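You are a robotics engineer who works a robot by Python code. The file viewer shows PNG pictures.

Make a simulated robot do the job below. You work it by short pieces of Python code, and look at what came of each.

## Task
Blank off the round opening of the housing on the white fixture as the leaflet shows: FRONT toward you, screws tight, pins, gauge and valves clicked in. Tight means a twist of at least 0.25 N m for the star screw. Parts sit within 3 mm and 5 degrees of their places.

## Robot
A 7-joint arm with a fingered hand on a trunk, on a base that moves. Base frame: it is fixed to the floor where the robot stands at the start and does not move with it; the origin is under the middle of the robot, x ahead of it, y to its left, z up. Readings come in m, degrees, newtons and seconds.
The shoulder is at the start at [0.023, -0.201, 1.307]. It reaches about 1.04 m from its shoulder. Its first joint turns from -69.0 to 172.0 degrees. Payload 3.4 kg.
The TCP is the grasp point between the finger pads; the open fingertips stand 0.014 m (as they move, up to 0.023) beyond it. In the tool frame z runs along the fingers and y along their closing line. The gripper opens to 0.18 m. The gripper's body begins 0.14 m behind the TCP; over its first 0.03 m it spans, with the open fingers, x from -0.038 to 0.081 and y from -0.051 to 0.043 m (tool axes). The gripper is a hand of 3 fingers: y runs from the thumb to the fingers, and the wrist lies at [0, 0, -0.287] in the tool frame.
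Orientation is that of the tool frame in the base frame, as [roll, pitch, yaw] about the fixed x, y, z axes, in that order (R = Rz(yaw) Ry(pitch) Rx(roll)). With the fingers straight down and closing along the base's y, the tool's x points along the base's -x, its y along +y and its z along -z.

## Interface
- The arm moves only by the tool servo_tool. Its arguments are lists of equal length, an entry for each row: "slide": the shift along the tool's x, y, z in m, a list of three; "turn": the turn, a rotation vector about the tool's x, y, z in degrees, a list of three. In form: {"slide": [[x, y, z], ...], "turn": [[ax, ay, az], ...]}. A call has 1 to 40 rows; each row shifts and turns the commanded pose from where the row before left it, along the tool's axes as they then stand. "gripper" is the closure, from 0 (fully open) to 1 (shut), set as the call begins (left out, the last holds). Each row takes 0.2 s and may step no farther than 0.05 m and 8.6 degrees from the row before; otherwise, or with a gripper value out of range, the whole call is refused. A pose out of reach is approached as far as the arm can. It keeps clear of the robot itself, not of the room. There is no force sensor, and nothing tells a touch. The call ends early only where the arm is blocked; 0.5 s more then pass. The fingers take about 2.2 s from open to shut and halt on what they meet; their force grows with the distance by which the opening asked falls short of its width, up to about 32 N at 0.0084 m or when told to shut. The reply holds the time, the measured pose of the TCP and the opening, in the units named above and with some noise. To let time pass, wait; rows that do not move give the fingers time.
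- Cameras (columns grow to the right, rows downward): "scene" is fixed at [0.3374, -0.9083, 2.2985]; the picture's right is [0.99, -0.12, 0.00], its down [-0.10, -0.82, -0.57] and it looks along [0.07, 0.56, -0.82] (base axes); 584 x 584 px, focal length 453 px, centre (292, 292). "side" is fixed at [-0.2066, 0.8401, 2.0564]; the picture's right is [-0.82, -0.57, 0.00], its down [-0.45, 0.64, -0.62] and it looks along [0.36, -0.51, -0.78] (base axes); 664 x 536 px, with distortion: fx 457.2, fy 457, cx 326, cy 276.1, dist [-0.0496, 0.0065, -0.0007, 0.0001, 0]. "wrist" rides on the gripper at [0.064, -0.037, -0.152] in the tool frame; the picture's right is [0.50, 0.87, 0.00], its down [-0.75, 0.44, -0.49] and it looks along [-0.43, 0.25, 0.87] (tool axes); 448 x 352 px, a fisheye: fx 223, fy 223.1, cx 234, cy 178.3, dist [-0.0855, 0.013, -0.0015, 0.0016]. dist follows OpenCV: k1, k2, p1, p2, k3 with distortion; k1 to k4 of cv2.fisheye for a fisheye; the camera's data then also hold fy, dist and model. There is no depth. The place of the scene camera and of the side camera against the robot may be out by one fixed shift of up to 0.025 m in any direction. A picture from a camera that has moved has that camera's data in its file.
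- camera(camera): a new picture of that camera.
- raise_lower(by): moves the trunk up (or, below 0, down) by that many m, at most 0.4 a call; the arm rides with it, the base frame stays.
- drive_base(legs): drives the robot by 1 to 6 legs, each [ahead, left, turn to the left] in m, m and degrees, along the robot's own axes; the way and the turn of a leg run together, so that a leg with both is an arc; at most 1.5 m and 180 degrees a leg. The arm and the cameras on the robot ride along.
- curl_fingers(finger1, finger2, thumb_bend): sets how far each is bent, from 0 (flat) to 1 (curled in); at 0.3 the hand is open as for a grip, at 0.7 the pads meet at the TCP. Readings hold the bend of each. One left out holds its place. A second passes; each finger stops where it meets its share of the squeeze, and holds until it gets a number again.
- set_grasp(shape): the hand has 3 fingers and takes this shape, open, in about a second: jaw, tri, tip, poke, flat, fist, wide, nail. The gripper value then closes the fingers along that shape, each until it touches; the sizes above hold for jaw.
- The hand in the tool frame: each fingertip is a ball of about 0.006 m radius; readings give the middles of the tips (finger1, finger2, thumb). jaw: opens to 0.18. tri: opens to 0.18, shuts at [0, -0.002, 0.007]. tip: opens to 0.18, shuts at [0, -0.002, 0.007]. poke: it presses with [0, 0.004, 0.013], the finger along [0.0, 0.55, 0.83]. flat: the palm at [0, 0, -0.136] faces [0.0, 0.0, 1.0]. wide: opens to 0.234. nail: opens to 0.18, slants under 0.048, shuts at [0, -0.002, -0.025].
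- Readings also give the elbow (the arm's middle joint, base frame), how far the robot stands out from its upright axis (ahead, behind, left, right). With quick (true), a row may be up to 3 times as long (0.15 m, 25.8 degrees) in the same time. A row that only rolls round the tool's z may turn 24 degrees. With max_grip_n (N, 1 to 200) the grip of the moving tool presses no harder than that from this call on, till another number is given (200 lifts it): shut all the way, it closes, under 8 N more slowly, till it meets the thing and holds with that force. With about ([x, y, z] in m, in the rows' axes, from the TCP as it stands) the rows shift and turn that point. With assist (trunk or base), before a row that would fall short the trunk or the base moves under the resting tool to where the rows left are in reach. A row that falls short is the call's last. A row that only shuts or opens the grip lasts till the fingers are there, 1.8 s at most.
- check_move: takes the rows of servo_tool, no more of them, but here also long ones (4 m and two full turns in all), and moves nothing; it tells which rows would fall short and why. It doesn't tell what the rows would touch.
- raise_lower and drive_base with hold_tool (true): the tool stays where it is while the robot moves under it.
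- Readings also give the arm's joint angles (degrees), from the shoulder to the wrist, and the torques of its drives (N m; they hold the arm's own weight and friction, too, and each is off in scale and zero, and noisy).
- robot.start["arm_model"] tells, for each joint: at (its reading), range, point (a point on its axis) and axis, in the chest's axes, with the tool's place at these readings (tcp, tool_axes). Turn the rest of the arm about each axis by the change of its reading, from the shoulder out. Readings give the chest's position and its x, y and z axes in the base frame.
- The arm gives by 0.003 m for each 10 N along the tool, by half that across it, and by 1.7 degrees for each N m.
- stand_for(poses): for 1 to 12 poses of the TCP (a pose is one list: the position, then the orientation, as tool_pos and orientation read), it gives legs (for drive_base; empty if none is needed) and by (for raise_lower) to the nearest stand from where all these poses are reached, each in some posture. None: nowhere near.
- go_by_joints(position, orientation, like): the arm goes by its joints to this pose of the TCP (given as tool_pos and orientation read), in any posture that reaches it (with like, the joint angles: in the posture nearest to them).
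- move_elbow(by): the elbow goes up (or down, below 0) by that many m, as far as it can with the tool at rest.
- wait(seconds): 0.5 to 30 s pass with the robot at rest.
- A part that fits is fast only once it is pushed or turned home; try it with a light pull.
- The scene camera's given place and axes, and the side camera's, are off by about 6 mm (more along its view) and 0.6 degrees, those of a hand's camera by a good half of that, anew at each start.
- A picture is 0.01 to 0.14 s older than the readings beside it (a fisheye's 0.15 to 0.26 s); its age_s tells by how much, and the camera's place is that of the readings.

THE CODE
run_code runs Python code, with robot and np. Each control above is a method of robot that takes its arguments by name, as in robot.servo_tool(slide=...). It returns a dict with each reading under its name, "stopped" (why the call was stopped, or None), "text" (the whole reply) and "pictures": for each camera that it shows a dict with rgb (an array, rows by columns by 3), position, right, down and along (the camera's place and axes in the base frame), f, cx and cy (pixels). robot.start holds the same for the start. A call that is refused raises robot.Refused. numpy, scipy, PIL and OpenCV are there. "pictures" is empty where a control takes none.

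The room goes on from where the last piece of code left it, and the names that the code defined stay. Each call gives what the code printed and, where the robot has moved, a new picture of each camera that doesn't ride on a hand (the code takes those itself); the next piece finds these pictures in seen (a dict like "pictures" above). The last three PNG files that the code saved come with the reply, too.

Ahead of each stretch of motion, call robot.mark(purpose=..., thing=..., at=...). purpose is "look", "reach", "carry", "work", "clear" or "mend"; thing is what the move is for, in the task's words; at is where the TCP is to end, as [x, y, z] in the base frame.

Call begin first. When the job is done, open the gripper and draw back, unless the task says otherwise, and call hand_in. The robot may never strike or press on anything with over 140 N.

Request:
begin()

```text
The code runs in /workdir/runs/start0.
time_s: 0.0
tool_pos: [0.3535, -0.5707, 1.2594]
orientation: [179.8, -0.1, 180.0]
grip_width: 0.1801
shape: jaw
bend: [0.3, 0.3, 0.3]
fingertips: [[0.0829, 0.0474, 0.0073], [-0.0829, 0.0486, 0.0066], [-0.0002, -0.0958, 0.0066]]
joint angles: [17.2, 120.8, -14.1, 86.4, -61.1, 96.1, 79.6]
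joint torques: [5.58, 16.81, 6.63, -3.09, 0.43, 0.1, 0.19]
elbow: [-0.0026, -0.5329, 1.4971]
trunk travel left (down, up): [-0.413, 0.129]
robot x, y, heading: [-0.002, -0.0021, 0.1]
stands out: [0.445, 0.272, 0.262, 0.68]
chest position: [0.0033, -0.0094, 1.3067]
chest axes: [[0.9999, 0.0001, -0.0124], [0.0, 1.0, 0.0064], [0.0124, -0.0064, 0.9999]]
at 0 s; pictures: scene, side
```

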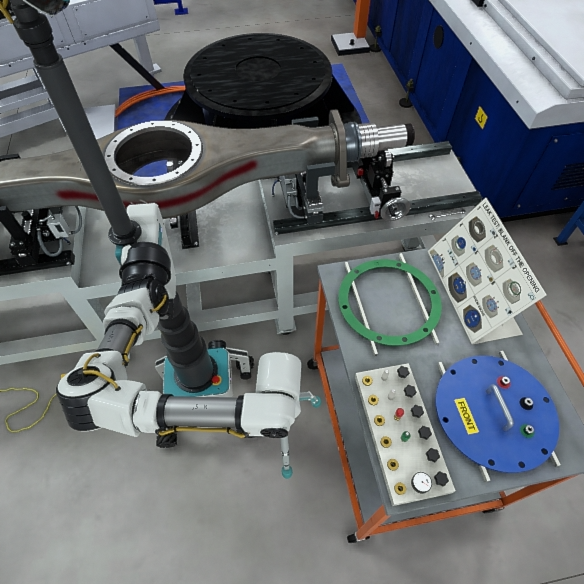

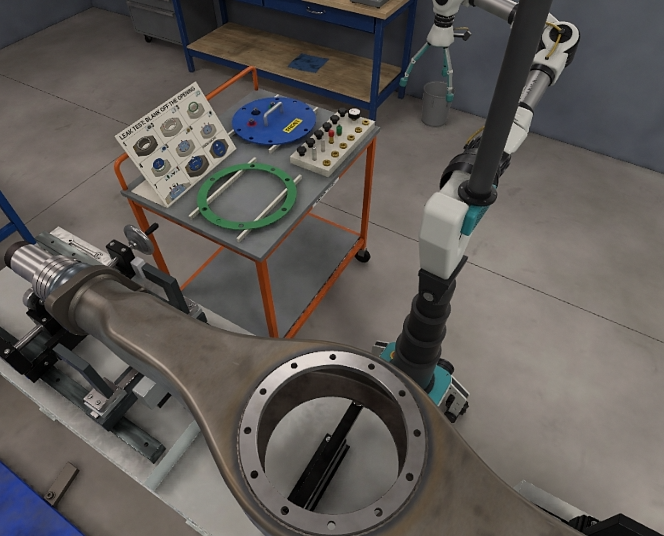

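```python
import cv2, os, json
from PIL import Image
print(os.getcwd())
print(robot.start.keys())
for k,v in robot.start.items():
    if k not in ('pictures','text'): print(k, v)
for c,p in robot.start['pictures'].items():
    print(c,{k:(v if k!='rgb' else v.shape) for k,v in p.items()})
def save(img,name): Image.fromarray(img).save(name)
def crop(img,x0,y0,x1,y1,s,name):
    im=cv2.resize(img[y0:y1,x0:x1],None,fx=s,fy=s,interpolation=cv2.INTER_CUBIC); save(im,name); return im
S0=robot.start['pictures']['scene']; D0=robot.start['pictures']['side']
crop(S0['rgb'],410,185,560,355,6,'a.png')
crop(D0['rgb'],105,70,255,220,6,'b.png')
crop(S0['rgb'],320,330,580,530,4,'c.png')
```

```text
/workdir/runs/start0
dict_keys(['stopped', 'text', 'time_s', 'tool_pos', 'orientation', 'grip_width', 'shape', 'bend', 'fingertips', 'joint angles', 'joint torques', 'elbow', 'trunk travel left (down, up)', 'robot x, y, heading', 'stands out', 'chest position', 'chest axes', 'pictures', 'arm_model'])
stopped None
time_s 0.0
tool_pos [0.3535, -0.5707, 1.2594]
orientation [179.8, -0.1, 180.0]
grip_width 0.1801
shape jaw
bend [0.3, 0.3, 0.3]
fingertips [[0.0829, 0.0474, 0.0073], [-0.0829, 0.0486, 0.0066], [-0.0002, -0.0958, 0.0066]]
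joint angles [17.2, 120.8, -14.1, 86.4, -61.1, 96.1, 79.6]
joint torques [5.58, 16.81, 6.63, -3.09, 0.43, 0.1, 0.19]
elbow [-0.0026, -0.5329, 1.4971]
trunk travel left (down, up) [-0.413, 0.129]
robot x, y, heading [-0.002, -0.0021, 0.1]
stands out [0.445, 0.272, 0.262, 0.68]
chest position [0.0033, -0.0094, 1.3067]
chest axes [[0.9999, 0.0001, -0.0124], [0.0, 1.0, 0.0064], [0.0124, -0.0064, 0.9999]]
arm_model {'at': [17.2, 120.81, -14.08, 86.4, -61.1, 96.09, 79.61], 'range': [[-66.0, 170.0], [-23.0, 147.0], [-147.0, 147.0], [2.0, 144.0], [-164.0, 164.0], [-115.0, 115.0], [-172.0, 172.0]], 'point': [[0.0185, -0.1177, 0.0013], [0.0185, -0.1926, 0.0018], [0.0009, -0.2914, 0.0589], [-0.0083, -0.5259, 0.195], [0.0959, -0.5733, 0.2243], [0.3437, -0.5509, 0.2526], [0.3444, -0.5515, 0.1976]], 'axis': [[-0.0001, -1.0, 0.0064], [-0.955, -0.0018, -0.2967], [-0.152, -0.8557, 0.4946], [-0.0148, 0.5023, 0.8646], [0.9768, -0.1776, 0.1199], [0.18, 0.9836, -0.0094], [0.0119, -0.0117, -0.9999]], 'slides': [False, False, False, False, False, False, False], 'tcp': [0.3472, -0.5542, -0.0346], 'tool_axes': [[-0.9999, -0.0005, -0.0119], [-0.0003, 0.9999, -0.0117], [0.0119, -0.0117, -0.9999]]}
scene {'position': array([ 0.3374, -0.9083,  2.2985]), 'right': array([ 0.9927, -0.1203,  0.    ]), 'down': array([-0.0991, -0.8177, -0.5671]), 'along': array([ 0.0682,  0.563 , -0.8236]), 'f': 452.7, 'cx': 292.0, 'cy': 292.0, 'age_s': 0.096, 'rgb': (584, 584, 3)}
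wrist {'position': array([ 0.2894, -0.6072,  1.4109]), 'right': array([-0.5008,  0.8656,  0.0022]), 'down': array([0.7554, 0.4359, 0.4893]), 'along': array([ 0.4226,  0.2467, -0.8721]), 'f': 223.0, 'cx': 234.0, 'cy': 178.3, 'fy': 223.1, 'dist': array([-0.0855,  0.013 , -0.0015,  0.0016]), 'model': 'fisheye', 'age_s': 0.224, 'rgb': (352, 448, 3)}
side {'position': array([-0.2066,  0.8401,  2.0564]), 'right': array([-0.8181, -0.575 ,  0.    ]), 'down': array([-0.4489,  0.6387, -0.625 ]), 'along': array([ 0.3594, -0.5114, -0.7806]), 'f': 457.2, 'cx': 326.0, 'cy': 276.1, 'fy': 457.0, 'dist': array([-0.0496,  0.0065, -0.0007,  0.0001,  0.    ]), 'model': 'radial', 'age_s': 0.075, 'rgb': (536, 664, 3)}
at 0 s; pictures: a.png, b.png, c.png
```

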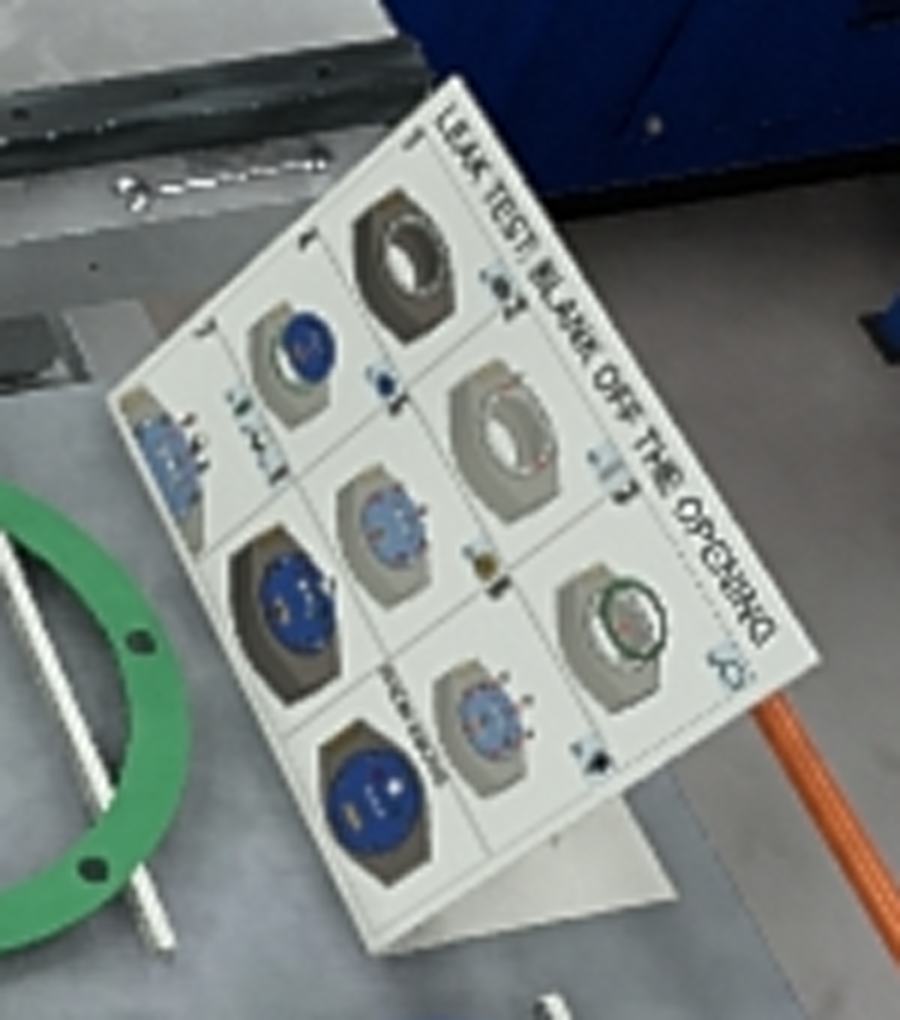

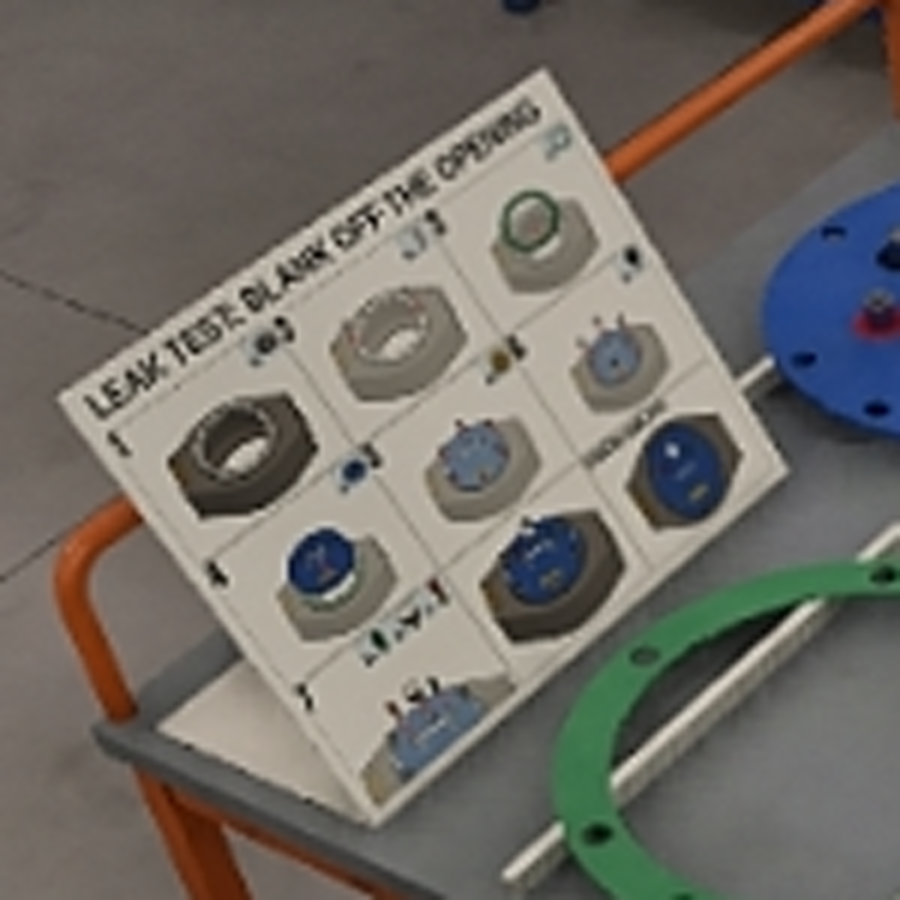

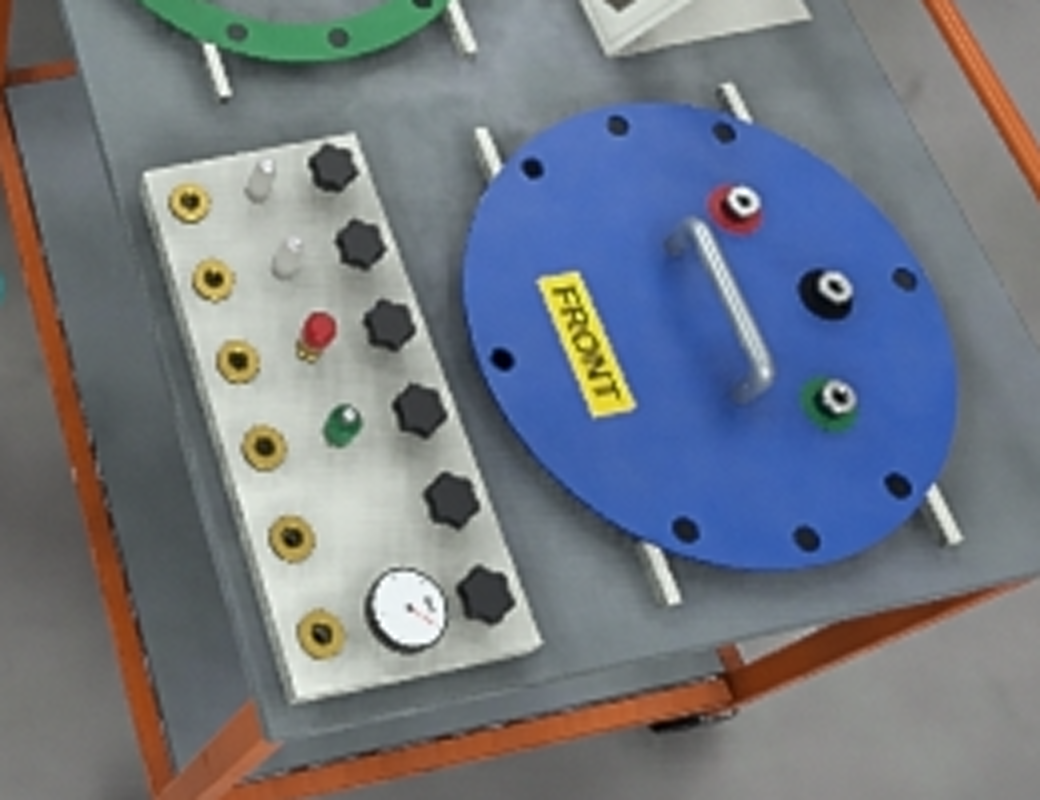

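```python
import time
def grab(cam,n=8):
    ims=[]
    for i in range(n):
        r=robot.camera(camera=cam); p=r['pictures'][cam]; ims.append(p['rgb'].astype(np.float32))
    q=dict(p); q['rgb']=np.clip(np.mean(ims,0),0,255).round().astype(np.uint8); q['f32']=np.mean(ims,0); q['r']={k:v for k,v in r.items() if k!='pictures'}
    return q
t=time.time()
S1=grab('scene',12); D1=grab('side',12); W1=grab('wrist',4)
print(time.time()-t, S1['r'])
def rect(img,pts,w,h,name):
    H=cv2.getPerspectiveTransform(np.float32(pts),np.float32([[0,0],[w,0],[w,h],[0,h]]))
    im=cv2.warpPerspective(img,H,(w,h),flags=cv2.INTER_LANCZOS4); save(im,name); return im
def uc(p,x0,y0,s): return [(p[0]+0.5)/s-0.5+x0,(p[1]+0.5)/s-0.5+y0]
rect(S1['rgb'],[uc(p,410,185,6) for p in [(456,74),(822,660),(372,955),(106,400)]],1200,950,'a.png')
rect(D1['rgb'],[uc(p,105,70,6) for p in [(58,398),(543,68),(790,468),(375,828)]],1200,950,'b.png')
crop(W1['rgb'],0,0,448,352,2,'c.png')
```

```text
17.460949182510376 {'stopped': None, 'text': 'taken', 'taken': ''}
at 0 s; pictures: a.png, b.png, c.png
```

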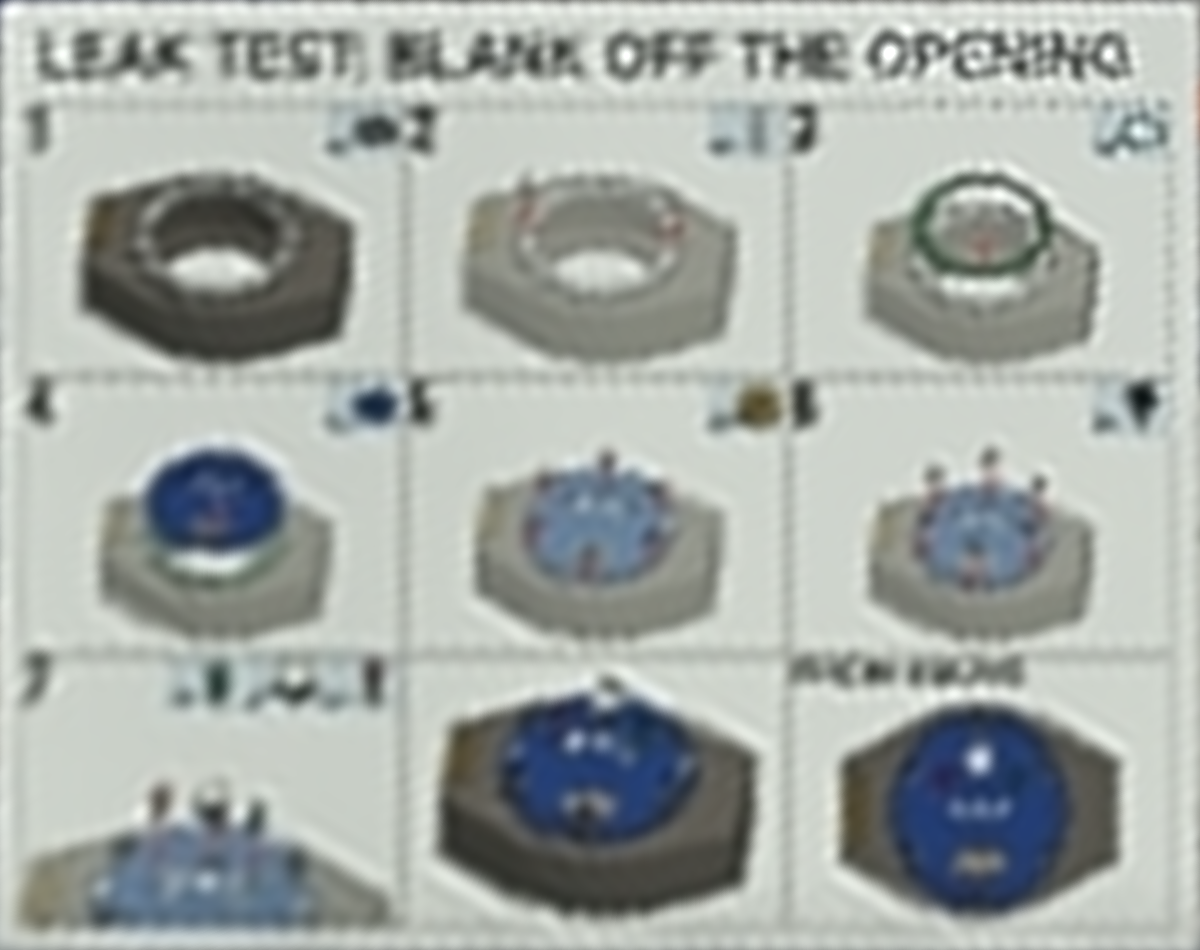

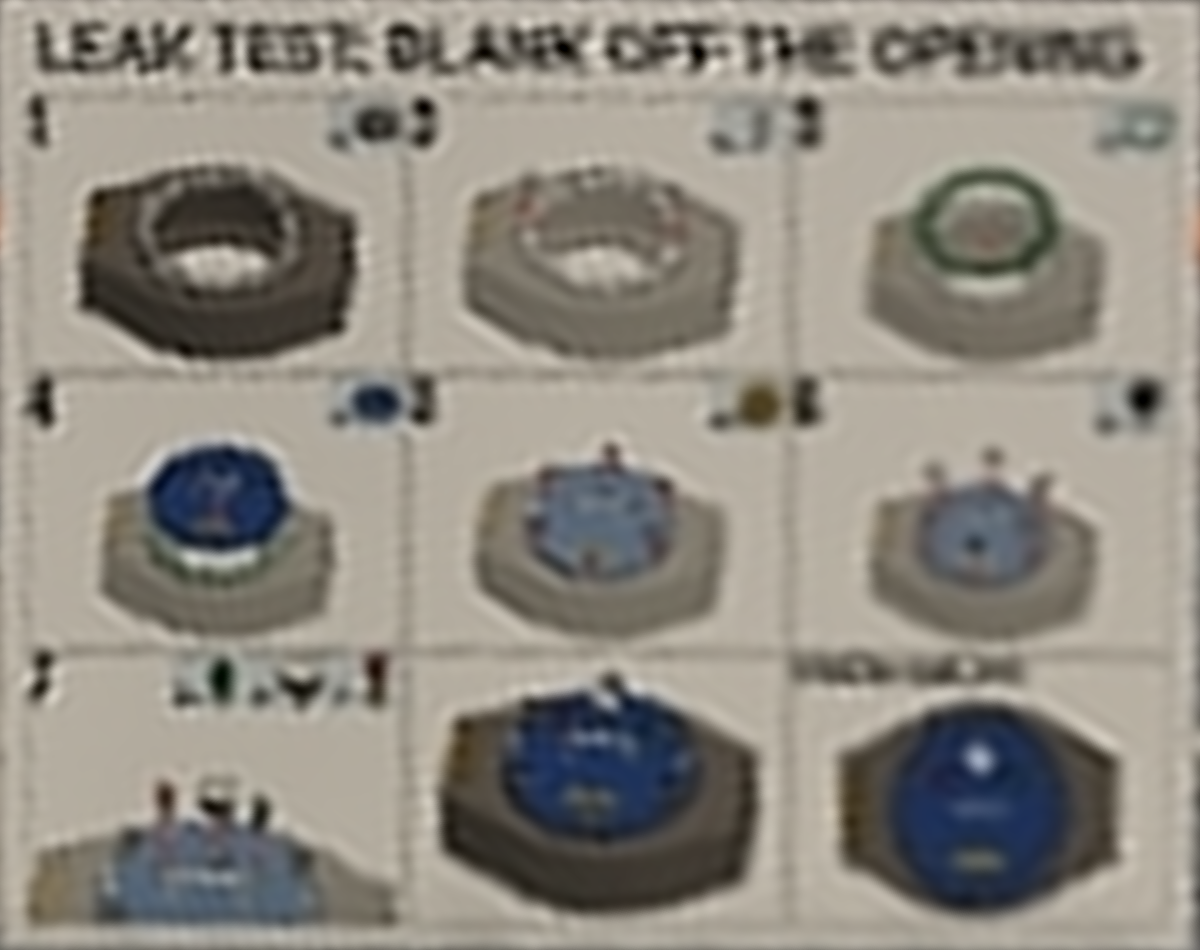

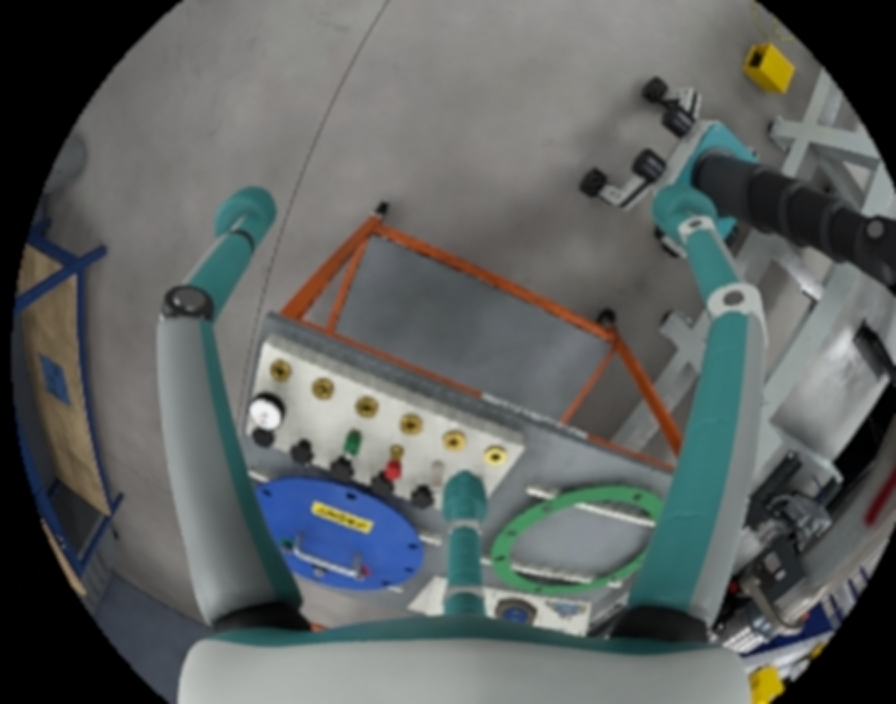

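```python
from scipy.spatial.transform import Rotation as Rot
from scipy.optimize import least_squares
np.set_printoptions(precision=4,suppress=True,linewidth=160)
def camR(p): return np.array([p['right'],p['down'],p['along']],float).T
def camK(p): return np.array([[p['f'],0,p['cx']],[0,p.get('fy',p['f']),p['cy']],[0,0,1.]])
def proj(p,X):
    X=np.atleast_2d(np.array(X,float)); Xc=(X-p['position'])@camR(p)
    m=p.get('model')
    if m=='fisheye':
        r=np.hypot(Xc[:,0],Xc[:,1]); th=np.arctan2(r,Xc[:,2]); k=p['dist']
        td=th*(1+k[0]*th**2+k[1]*th**4+k[2]*th**6+k[3]*th**8); s=td/np.maximum(r,1e-12)
        x=Xc[:,0]*s;y=Xc[:,1]*s
    else:
        x=Xc[:,0]/Xc[:,2];y=Xc[:,1]/Xc[:,2]
        if m=='radial':
            k1,k2,p1,p2,k3=p['dist']; r2=x*x+y*y; d=1+k1*r2+k2*r2**2+k3*r2**3
            x,y=x*d+2*p1*x*y+p2*(r2+2*x*x), y*d+p1*(r2+2*y*y)+2*p2*x*y
    return np.c_[p['f']*x+p['cx'],p.get('fy',p['f'])*y+p['cy']]
def ray(p,uv):
    uv=np.atleast_2d(np.array(uv,float)); m=p.get('model')
    x=(uv[:,0]-p['cx'])/p['f']; y=(uv[:,1]-p['cy'])/p.get('fy',p['f'])
    if m=='fisheye':
        td=np.hypot(x,y); k=p['dist']; th=td.copy()
        for i in range(20):
            f=th*(1+k[0]*th**2+k[1]*th**4+k[2]*th**6+k[3]*th**8)-td
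            th-=f/(1+3*k[0]*th**2+5*k[1]*th**4+7*k[2]*th**6+9*k[3]*th**8)
        s=np.sin(th)/np.maximum(td,1e-12); d=np.c_[x*s,y*s,np.cos(th)]
    else:
        if m=='radial':
            u=cv2.undistortPoints(uv.reshape(-1,1,2),camK(p),np.array(p['dist'],float)).reshape(-1,2); x,y=u[:,0],u[:,1]
        d=np.c_[x,y,np.ones_like(x)]; d/=np.linalg.norm(d,axis=1)[:,None]
    d=d@camR(p).T
    return d/np.linalg.norm(d,axis=1)[:,None]
def onz(p,uv,z):
    d=ray(p,uv); t=(z-p['position'][2])/d[:,2]; return p['position']+d*t[:,None]
def tri(obs):
    A=np.zeros((3,3));b=np.zeros(3)
    for p,uv in obs:
        d=ray(p,uv)[0]; M=np.eye(3)-np.outer(d,d); A+=M; b+=M@p['position']
    X=np.linalg.solve(A,b)
    e=[np.linalg.norm(np.cross(X-p['position'],ray(p,uv)[0])) for p,uv in obs]
    return X,np.array(e)
def gcrop(img,x0,y0,x1,y1,s,name,step=10):
    im=cv2.resize(img[y0:y1,x0:x1],None,fx=s,fy=s,interpolation=cv2.INTER_CUBIC).copy()
    for x in range((x0//step+1)*step,x1,step):
        X=int((x-x0+0.5)*s); cv2.line(im,(X,0),(X,8),(255,255,0),1); cv2.putText(im,str(x),(X-12,20),0,0.38,(255,255,0),1)
    for y in range((y0//step+1)*step,y1,step):
        Y=int((y-y0+0.5)*s); cv2.line(im,(0,Y),(8,Y),(255,255,0),1); cv2.putText(im,str(y),(10,Y+4),0,0.38,(255,255,0),1)
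    save(im,name); return im
gcrop(S1['rgb'],95,110,215,200,8,'a.png')
gcrop(D1['rgb'],225,340,440,536,5,'b.png')
gcrop(D1['rgb'],180,85,385,260,5,'c.png')
```

```text
at 0 s; pictures: a.png, b.png, c.png
```

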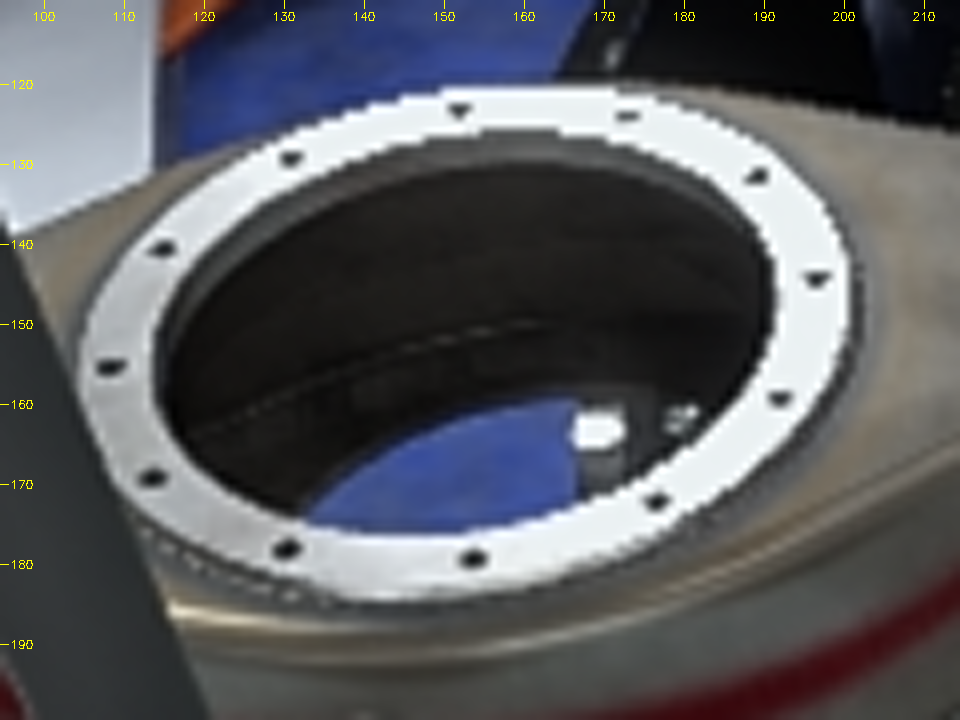

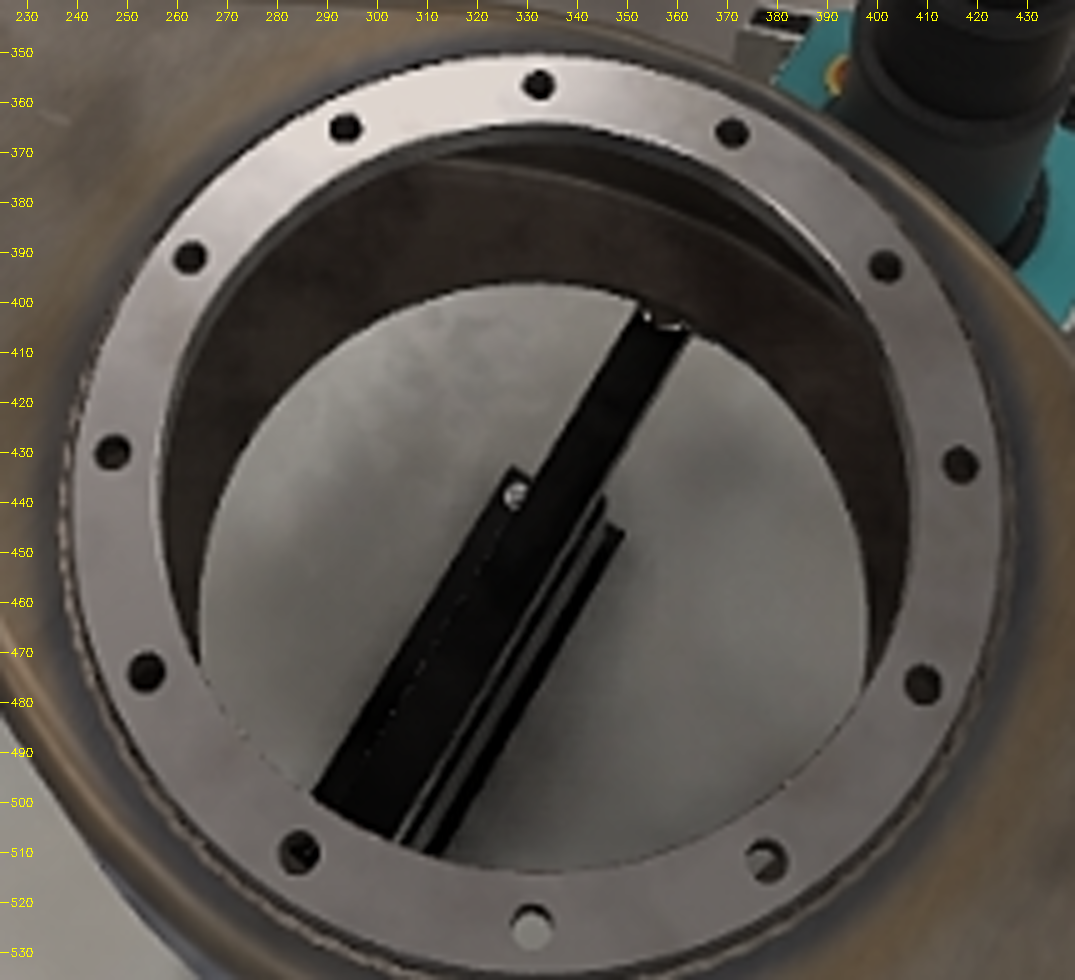

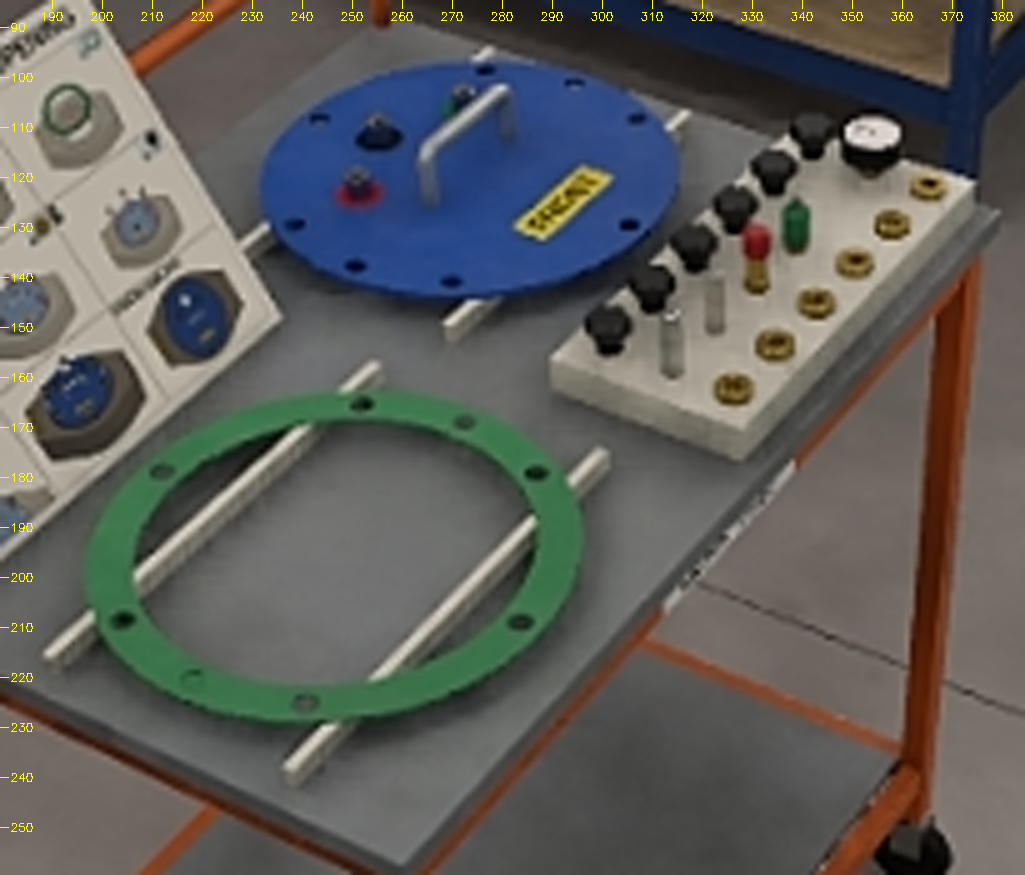

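```python
sf=[uc(p,95,110,8) for p in [(817,278),(757,176),(627,116),(459,110),(291,158),(162,248),(109,367),(152,477),(287,549),(473,558),(657,501),(779,399)]]
df=[uc(p,225,340,5) for p in [(190,257),(113,452),(146,672),(299,852),(532,926),(767,861),(923,684),(961,465),(885,267),(732,133),(539,85),(345,128)]]
for sh in range(-1,2):
    r=[tri([(S1,sf[i]),(D1,df[(i+sh)%12])]) for i in range(12)]
    print(sh,np.mean([e for X,e in r]))
    if sh==0:
        for X,e in r: print(X,e)
gcrop(S1['rgb'],325,245,455,360,8,'a.png')
gcrop(S1['rgb'],350,355,470,510,7,'b.png')
gcrop(D1['rgb'],280,98,380,180,11,'c.png')
```

```text
-1 0.027647591746852784
0 0.0072318176852375045
[0.1395 0.5889 1.1763] [0.0084 0.0084]
[0.1105 0.6699 1.1781] [0.0082 0.0082]
[0.0454 0.726  1.179 ] [0.008 0.008]
[-0.0389  0.7418  1.1793] [0.0078 0.0078]
[-0.1199  0.714   1.179 ] [0.0074 0.0074]
[-0.1762  0.6495  1.1798] [0.0069 0.0069]
[-0.1926  0.5648  1.178 ] [0.0063 0.0063]
[-0.1648  0.4839  1.1772] [0.0063 0.0063]
[-0.0994  0.4279  1.1758] [0.0064 0.0064]
[-0.0151  0.4113  1.1754] [0.0066 0.0066]
[0.0665 0.4395 1.175 ] [0.0073 0.0073]
[0.1224 0.5042 1.175 ] [0.007 0.007]
1 0.02782450674658074
at 0 s; pictures: a.png, b.png, c.png
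```

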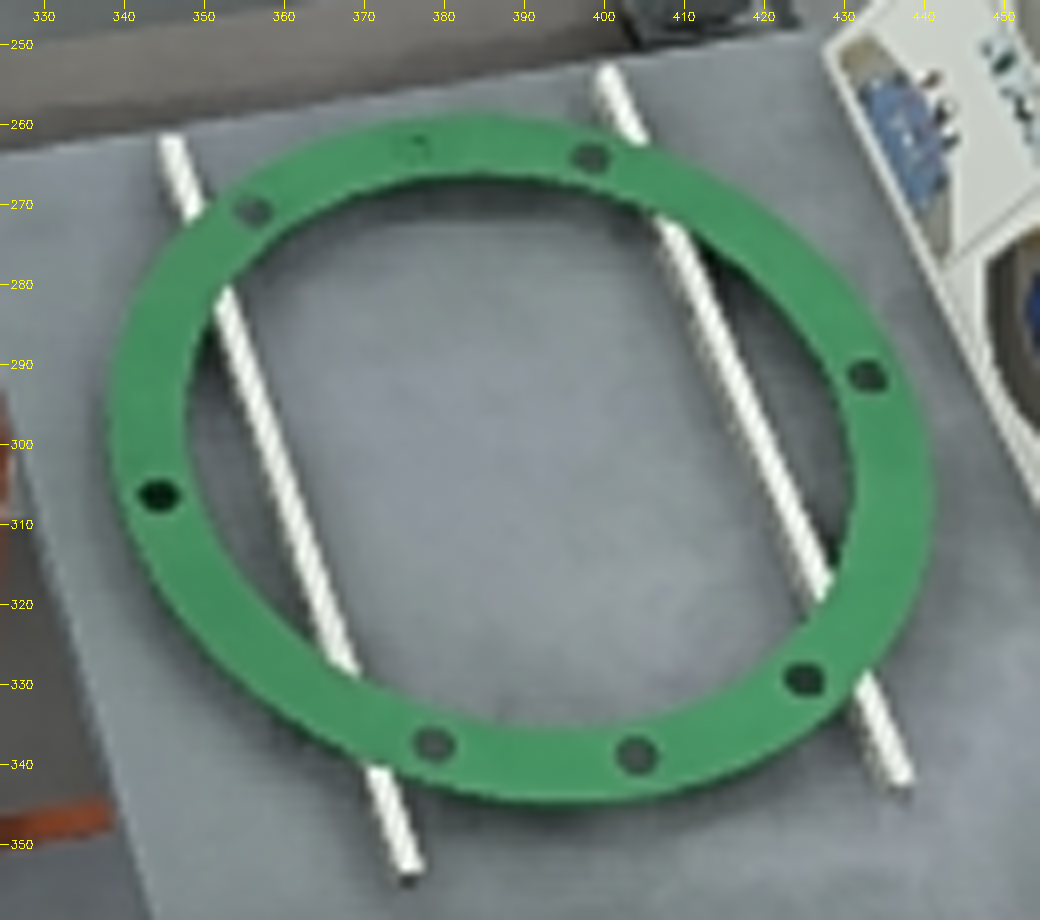

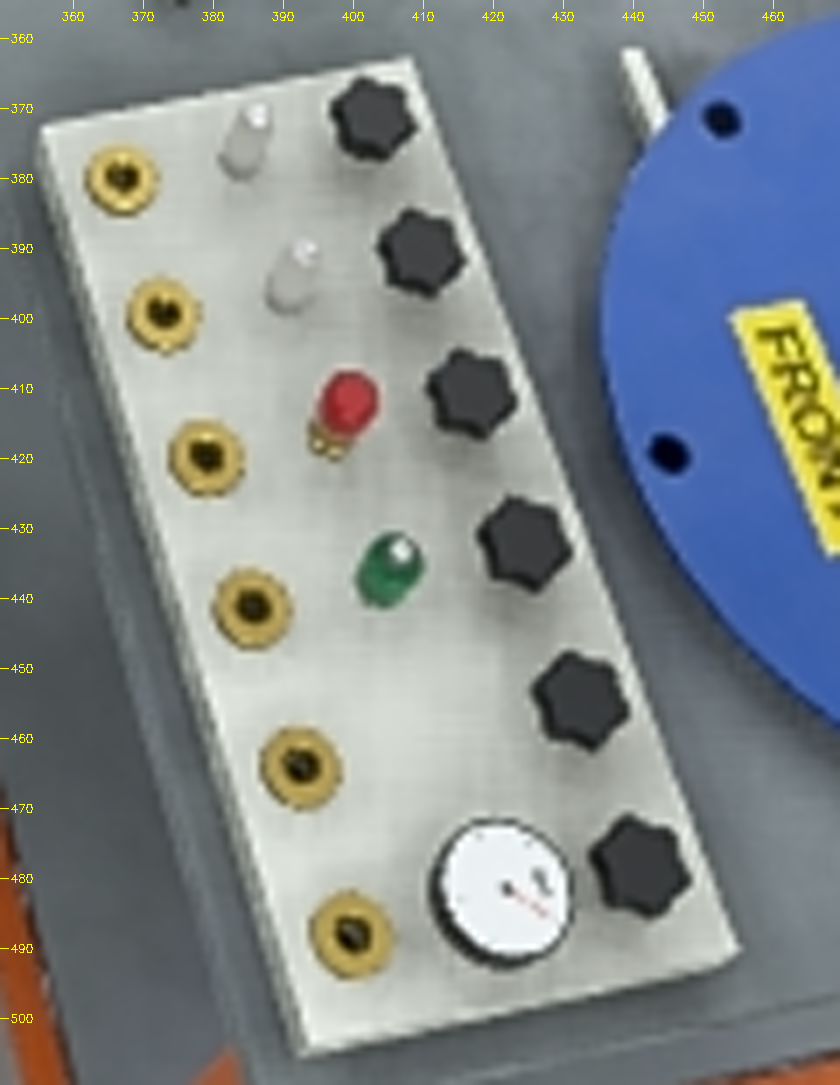

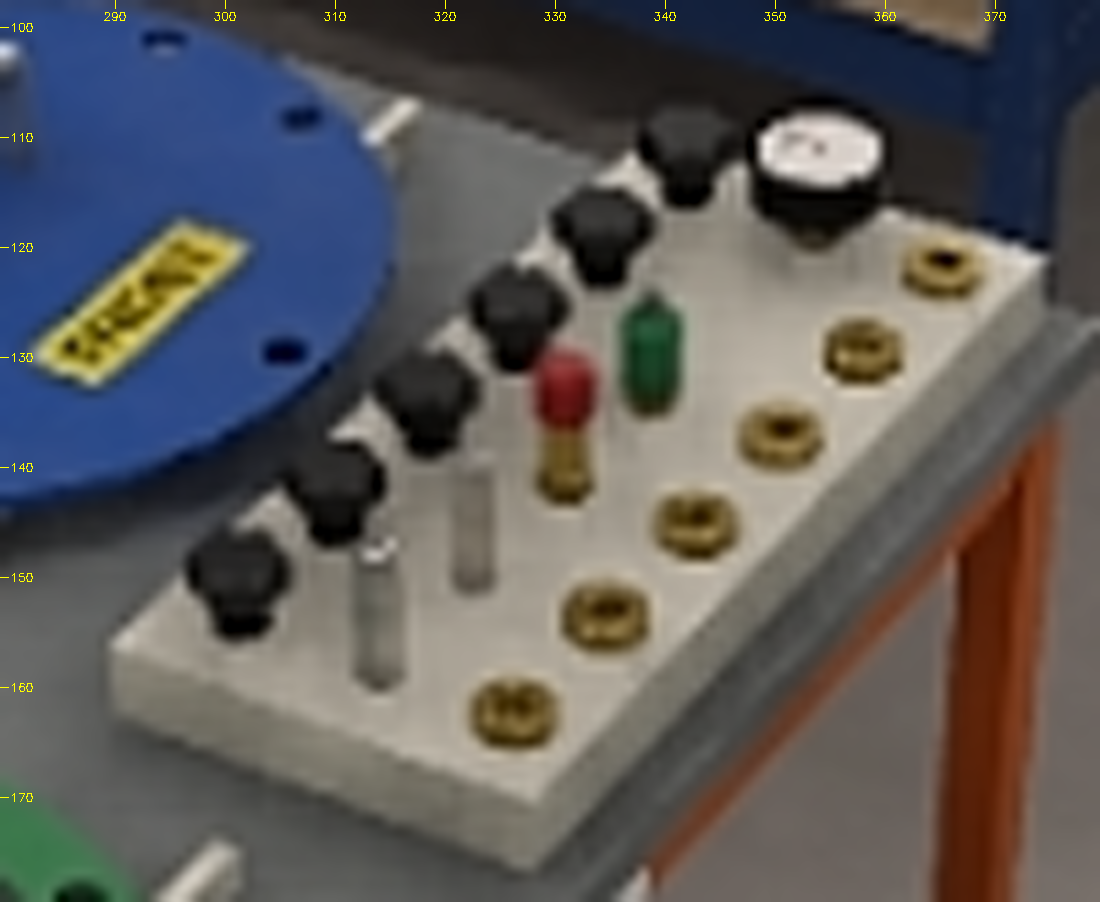

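```python
sb=lambda p:uc(p,350,355,7); db=lambda p:uc(p,280,98,11)
sa=lambda p:uc(p,325,245,8); dc=lambda p:uc(p,180,85,5); sc=lambda p:uc(p,320,330,4)
pts={}
for i,(a,b) in enumerate(zip([(122,177),(163,313),(207,456),(253,606),(301,766),(352,934)],[(514,705),(605,609),(696,516),(781,428),(863,343),(942,260)])): pts['w%d'%i]=(sb(a),db(b))
for i,(a,b) in enumerate(zip([(374,117),(422,251),(472,392),(526,542),(582,699),(641,865)],[(237,562),(333,473),(426,383),(517,298),(603,216),(688,136)])): pts['s%d'%i]=(sb(a),db(b))
pts['pin0top']=(sb((257,115)),db((377,548))); pts['pin1top']=(sb((305,251)),db((474,458)))
pts['pin0bot']=(sb((241,160)),db((379,675))); pts['pin1bot']=(sb((288,294)),db((474,580)))
pts['red']=(sb((351,398)),db((565,368))); pts['green']=(sb((401,548)),db((652,296))); pts['gauge']=(sb((507,889)),db((819,149)))
pts['t0']=(sb((42,128)),db((537,802))); pts['t1']=(sb((411,58)),db((110,646))); pts['t3']=(sb((305,1052)),db((1045,260)))
for i,(a,b) in enumerate(zip([(158,495),(253,210),(414,149),(591,157),(867,376),(804,679),(636,755),(434,745)],[(520,622),(306,703),(194,679),(122,619),(161,471),(362,404),(464,422),(536,472)])): pts['g%d'%i]=(sa(a),dc(b))
for i,(a,b) in enumerate(zip([(502,358),(532,168),(618,125),(724,132),(904,279),(898,486),(806,538),(685,530)],[(629,225),(451,282),(355,266),(294,224),(319,119),(485,70),(575,82),(636,118)])): pts['p%d'%i]=(sc(a),dc(b))
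pts['portR']=(sc((743,201)),dc((357,175))); pts['portK']=(sc((835,288)),dc((377,120))); pts['portG']=(sc((840,397)),dc((463,91)))
pts['h0']=(sc((694,226)),dc((428,152))); pts['h1']=(sc((765,372)),dc((503,90)))
pts['rail0']=(sa((410,872)),dc((601,455))); pts['rail1']=(sa((171,138)),dc((292,767)))
for i in range(12): pts['f%d'%i]=(sf[i],df[i])
P0={}
for k,(a,b) in pts.items():
    X,e=tri([(S1,a),(D1,b)]); P0[k]=X; print(k,X,e[0].round(4))
im=cv2.resize(W1['rgb'],None,fx=4,fy=4,interpolation=cv2.INTER_CUBIC)
for k,X in P0.items():
    u=(proj(W1,X)[0]+0.5)*4; cv2.circle(im,(int(u[0]),int(u[1])),3,(255,0,255),-1)
save(im[580:1300,440:1440],'a.png')
```

```text
w0 [ 0.6397 -0.3552  0.9476] 0.0068
w1 [ 0.6446 -0.4205  0.9471] 0.0062
w2 [ 0.649  -0.4862  0.9474] 0.0063
w3 [ 0.6538 -0.5513  0.9471] 0.0061
w4 [ 0.6585 -0.6169  0.9466] 0.0057
w5 [ 0.6632 -0.6823  0.9468] 0.0053
s0 [ 0.756  -0.3476  0.965 ] 0.0066
s1 [ 0.7609 -0.4125  0.9639] 0.0066
s2 [ 0.7654 -0.4779  0.9644] 0.0062
s3 [ 0.7701 -0.5438  0.9641] 0.0063
s4 [ 0.7747 -0.609   0.9641] 0.006
s5 [ 0.7787 -0.6744  0.9649] 0.006
pin0top [ 0.6958 -0.352   0.9929] 0.0064
pin1top [ 0.7009 -0.417   0.9917] 0.0071
pin0bot [ 0.6968 -0.3507  0.9394] 0.0077
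pin1bot [ 0.7022 -0.4166  0.9393] 0.0081
red [ 0.7054 -0.4827  0.9909] 0.0059
green [ 0.7104 -0.5461  0.986 ] 0.0067
gauge [ 0.7201 -0.6787  0.9773] 0.0056
t0 [ 0.609  -0.3239  0.9392] 0.0078
t1 [ 0.7881 -0.3099  0.9385] 0.008
t3 [ 0.6373 -0.7203  0.9361] 0.0044
g0 [ 0.6222 -0.0623  0.9302] 0.0078
g1 [0.6948 0.0878 0.9311] 0.0095
g2 [0.7779 0.1143 0.9301] 0.0105
g3 [0.8617 0.0994 0.9309] 0.0092
g4 [ 0.9562 -0.0384  0.9294] 0.0086
g5 [ 0.8827 -0.1892  0.9289] 0.0082
g6 [ 0.8008 -0.2168  0.9295] 0.0078
g7 [ 0.7166 -0.2012  0.9293] 0.0074
p0 [ 0.8536 -0.5041  0.9306] 0.0072
p1 [ 0.927  -0.3541  0.93  ] 0.0074
p2 [ 1.0092 -0.3259  0.9302] 0.0082
p3 [ 1.0936 -0.3429  0.9304] 0.0084
p4 [ 1.1875 -0.481   0.9294] 0.0076
p5 [ 1.1152 -0.6318  0.9289] 0.0065
p6 [ 1.0313 -0.6595  0.9312] 0.0069
p7 [ 0.9478 -0.6429  0.9305] 0.0057
portR [ 1.0764 -0.4097  0.9487] 0.0076
portK [ 1.1201 -0.4871  0.948 ] 0.0072
portG [ 1.0886 -0.5686  0.9475] 0.0075
h0 [ 1.0143 -0.4362  0.9792] 0.0073
h1 [ 1.0251 -0.5516  0.9774] 0.007
rail0 [ 0.6952 -0.2546  0.9201] 0.0074
rail1 [0.6647 0.1373 0.9278] 0.0101
f0 [0.1395 0.5889 1.1763] 0.0084
f1 [0.1105 0.6699 1.1781] 0.0082
f2 [0.0454 0.726  1.179 ] 0.008
f3 [-0.0389  0.7418  1.1793] 0.0078
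f4 [-0.1199  0.714   1.179 ] 0.0074
f5 [-0.1762  0.6495  1.1798] 0.0069
f6 [-0.1926  0.5648  1.178 ] 0.0063
f7 [-0.1648  0.4839  1.1772] 0.0063
f8 [-0.0994  0.4279  1.1758] 0.0064
f9 [-0.0151  0.4113  1.1754] 0.0066
f10 [0.0665 0.4395 1.175 ] 0.0073
f11 [0.1224 0.5042 1.175 ] 0.007
at 0 s; pictures: a.png
```

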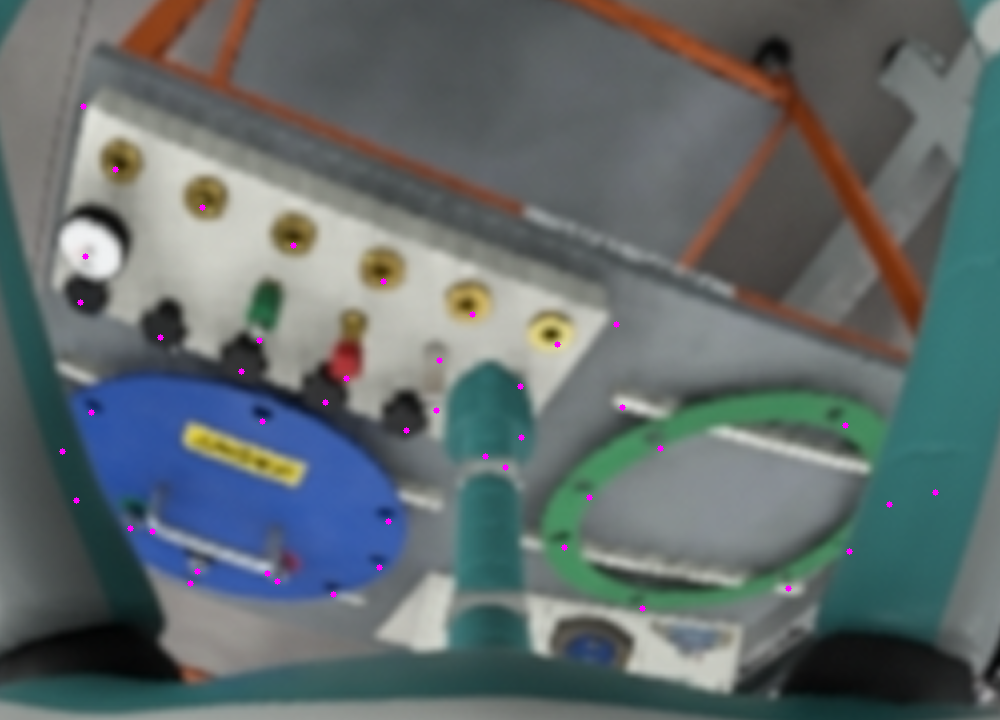

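```python
gcrop(D1['rgb'],385,0,495,125,8,'a.png')
gcrop(S1['rgb'],0,220,400,560,2.6,'b.png',20) if False else gcrop(S1['rgb'],20,230,400,560,3,'b.png',20)
gcrop(W1['rgb'],0,0,448,352,3,'c.png',20)
```

```text
at 0 s; pictures: a.png, b.png, c.png
```

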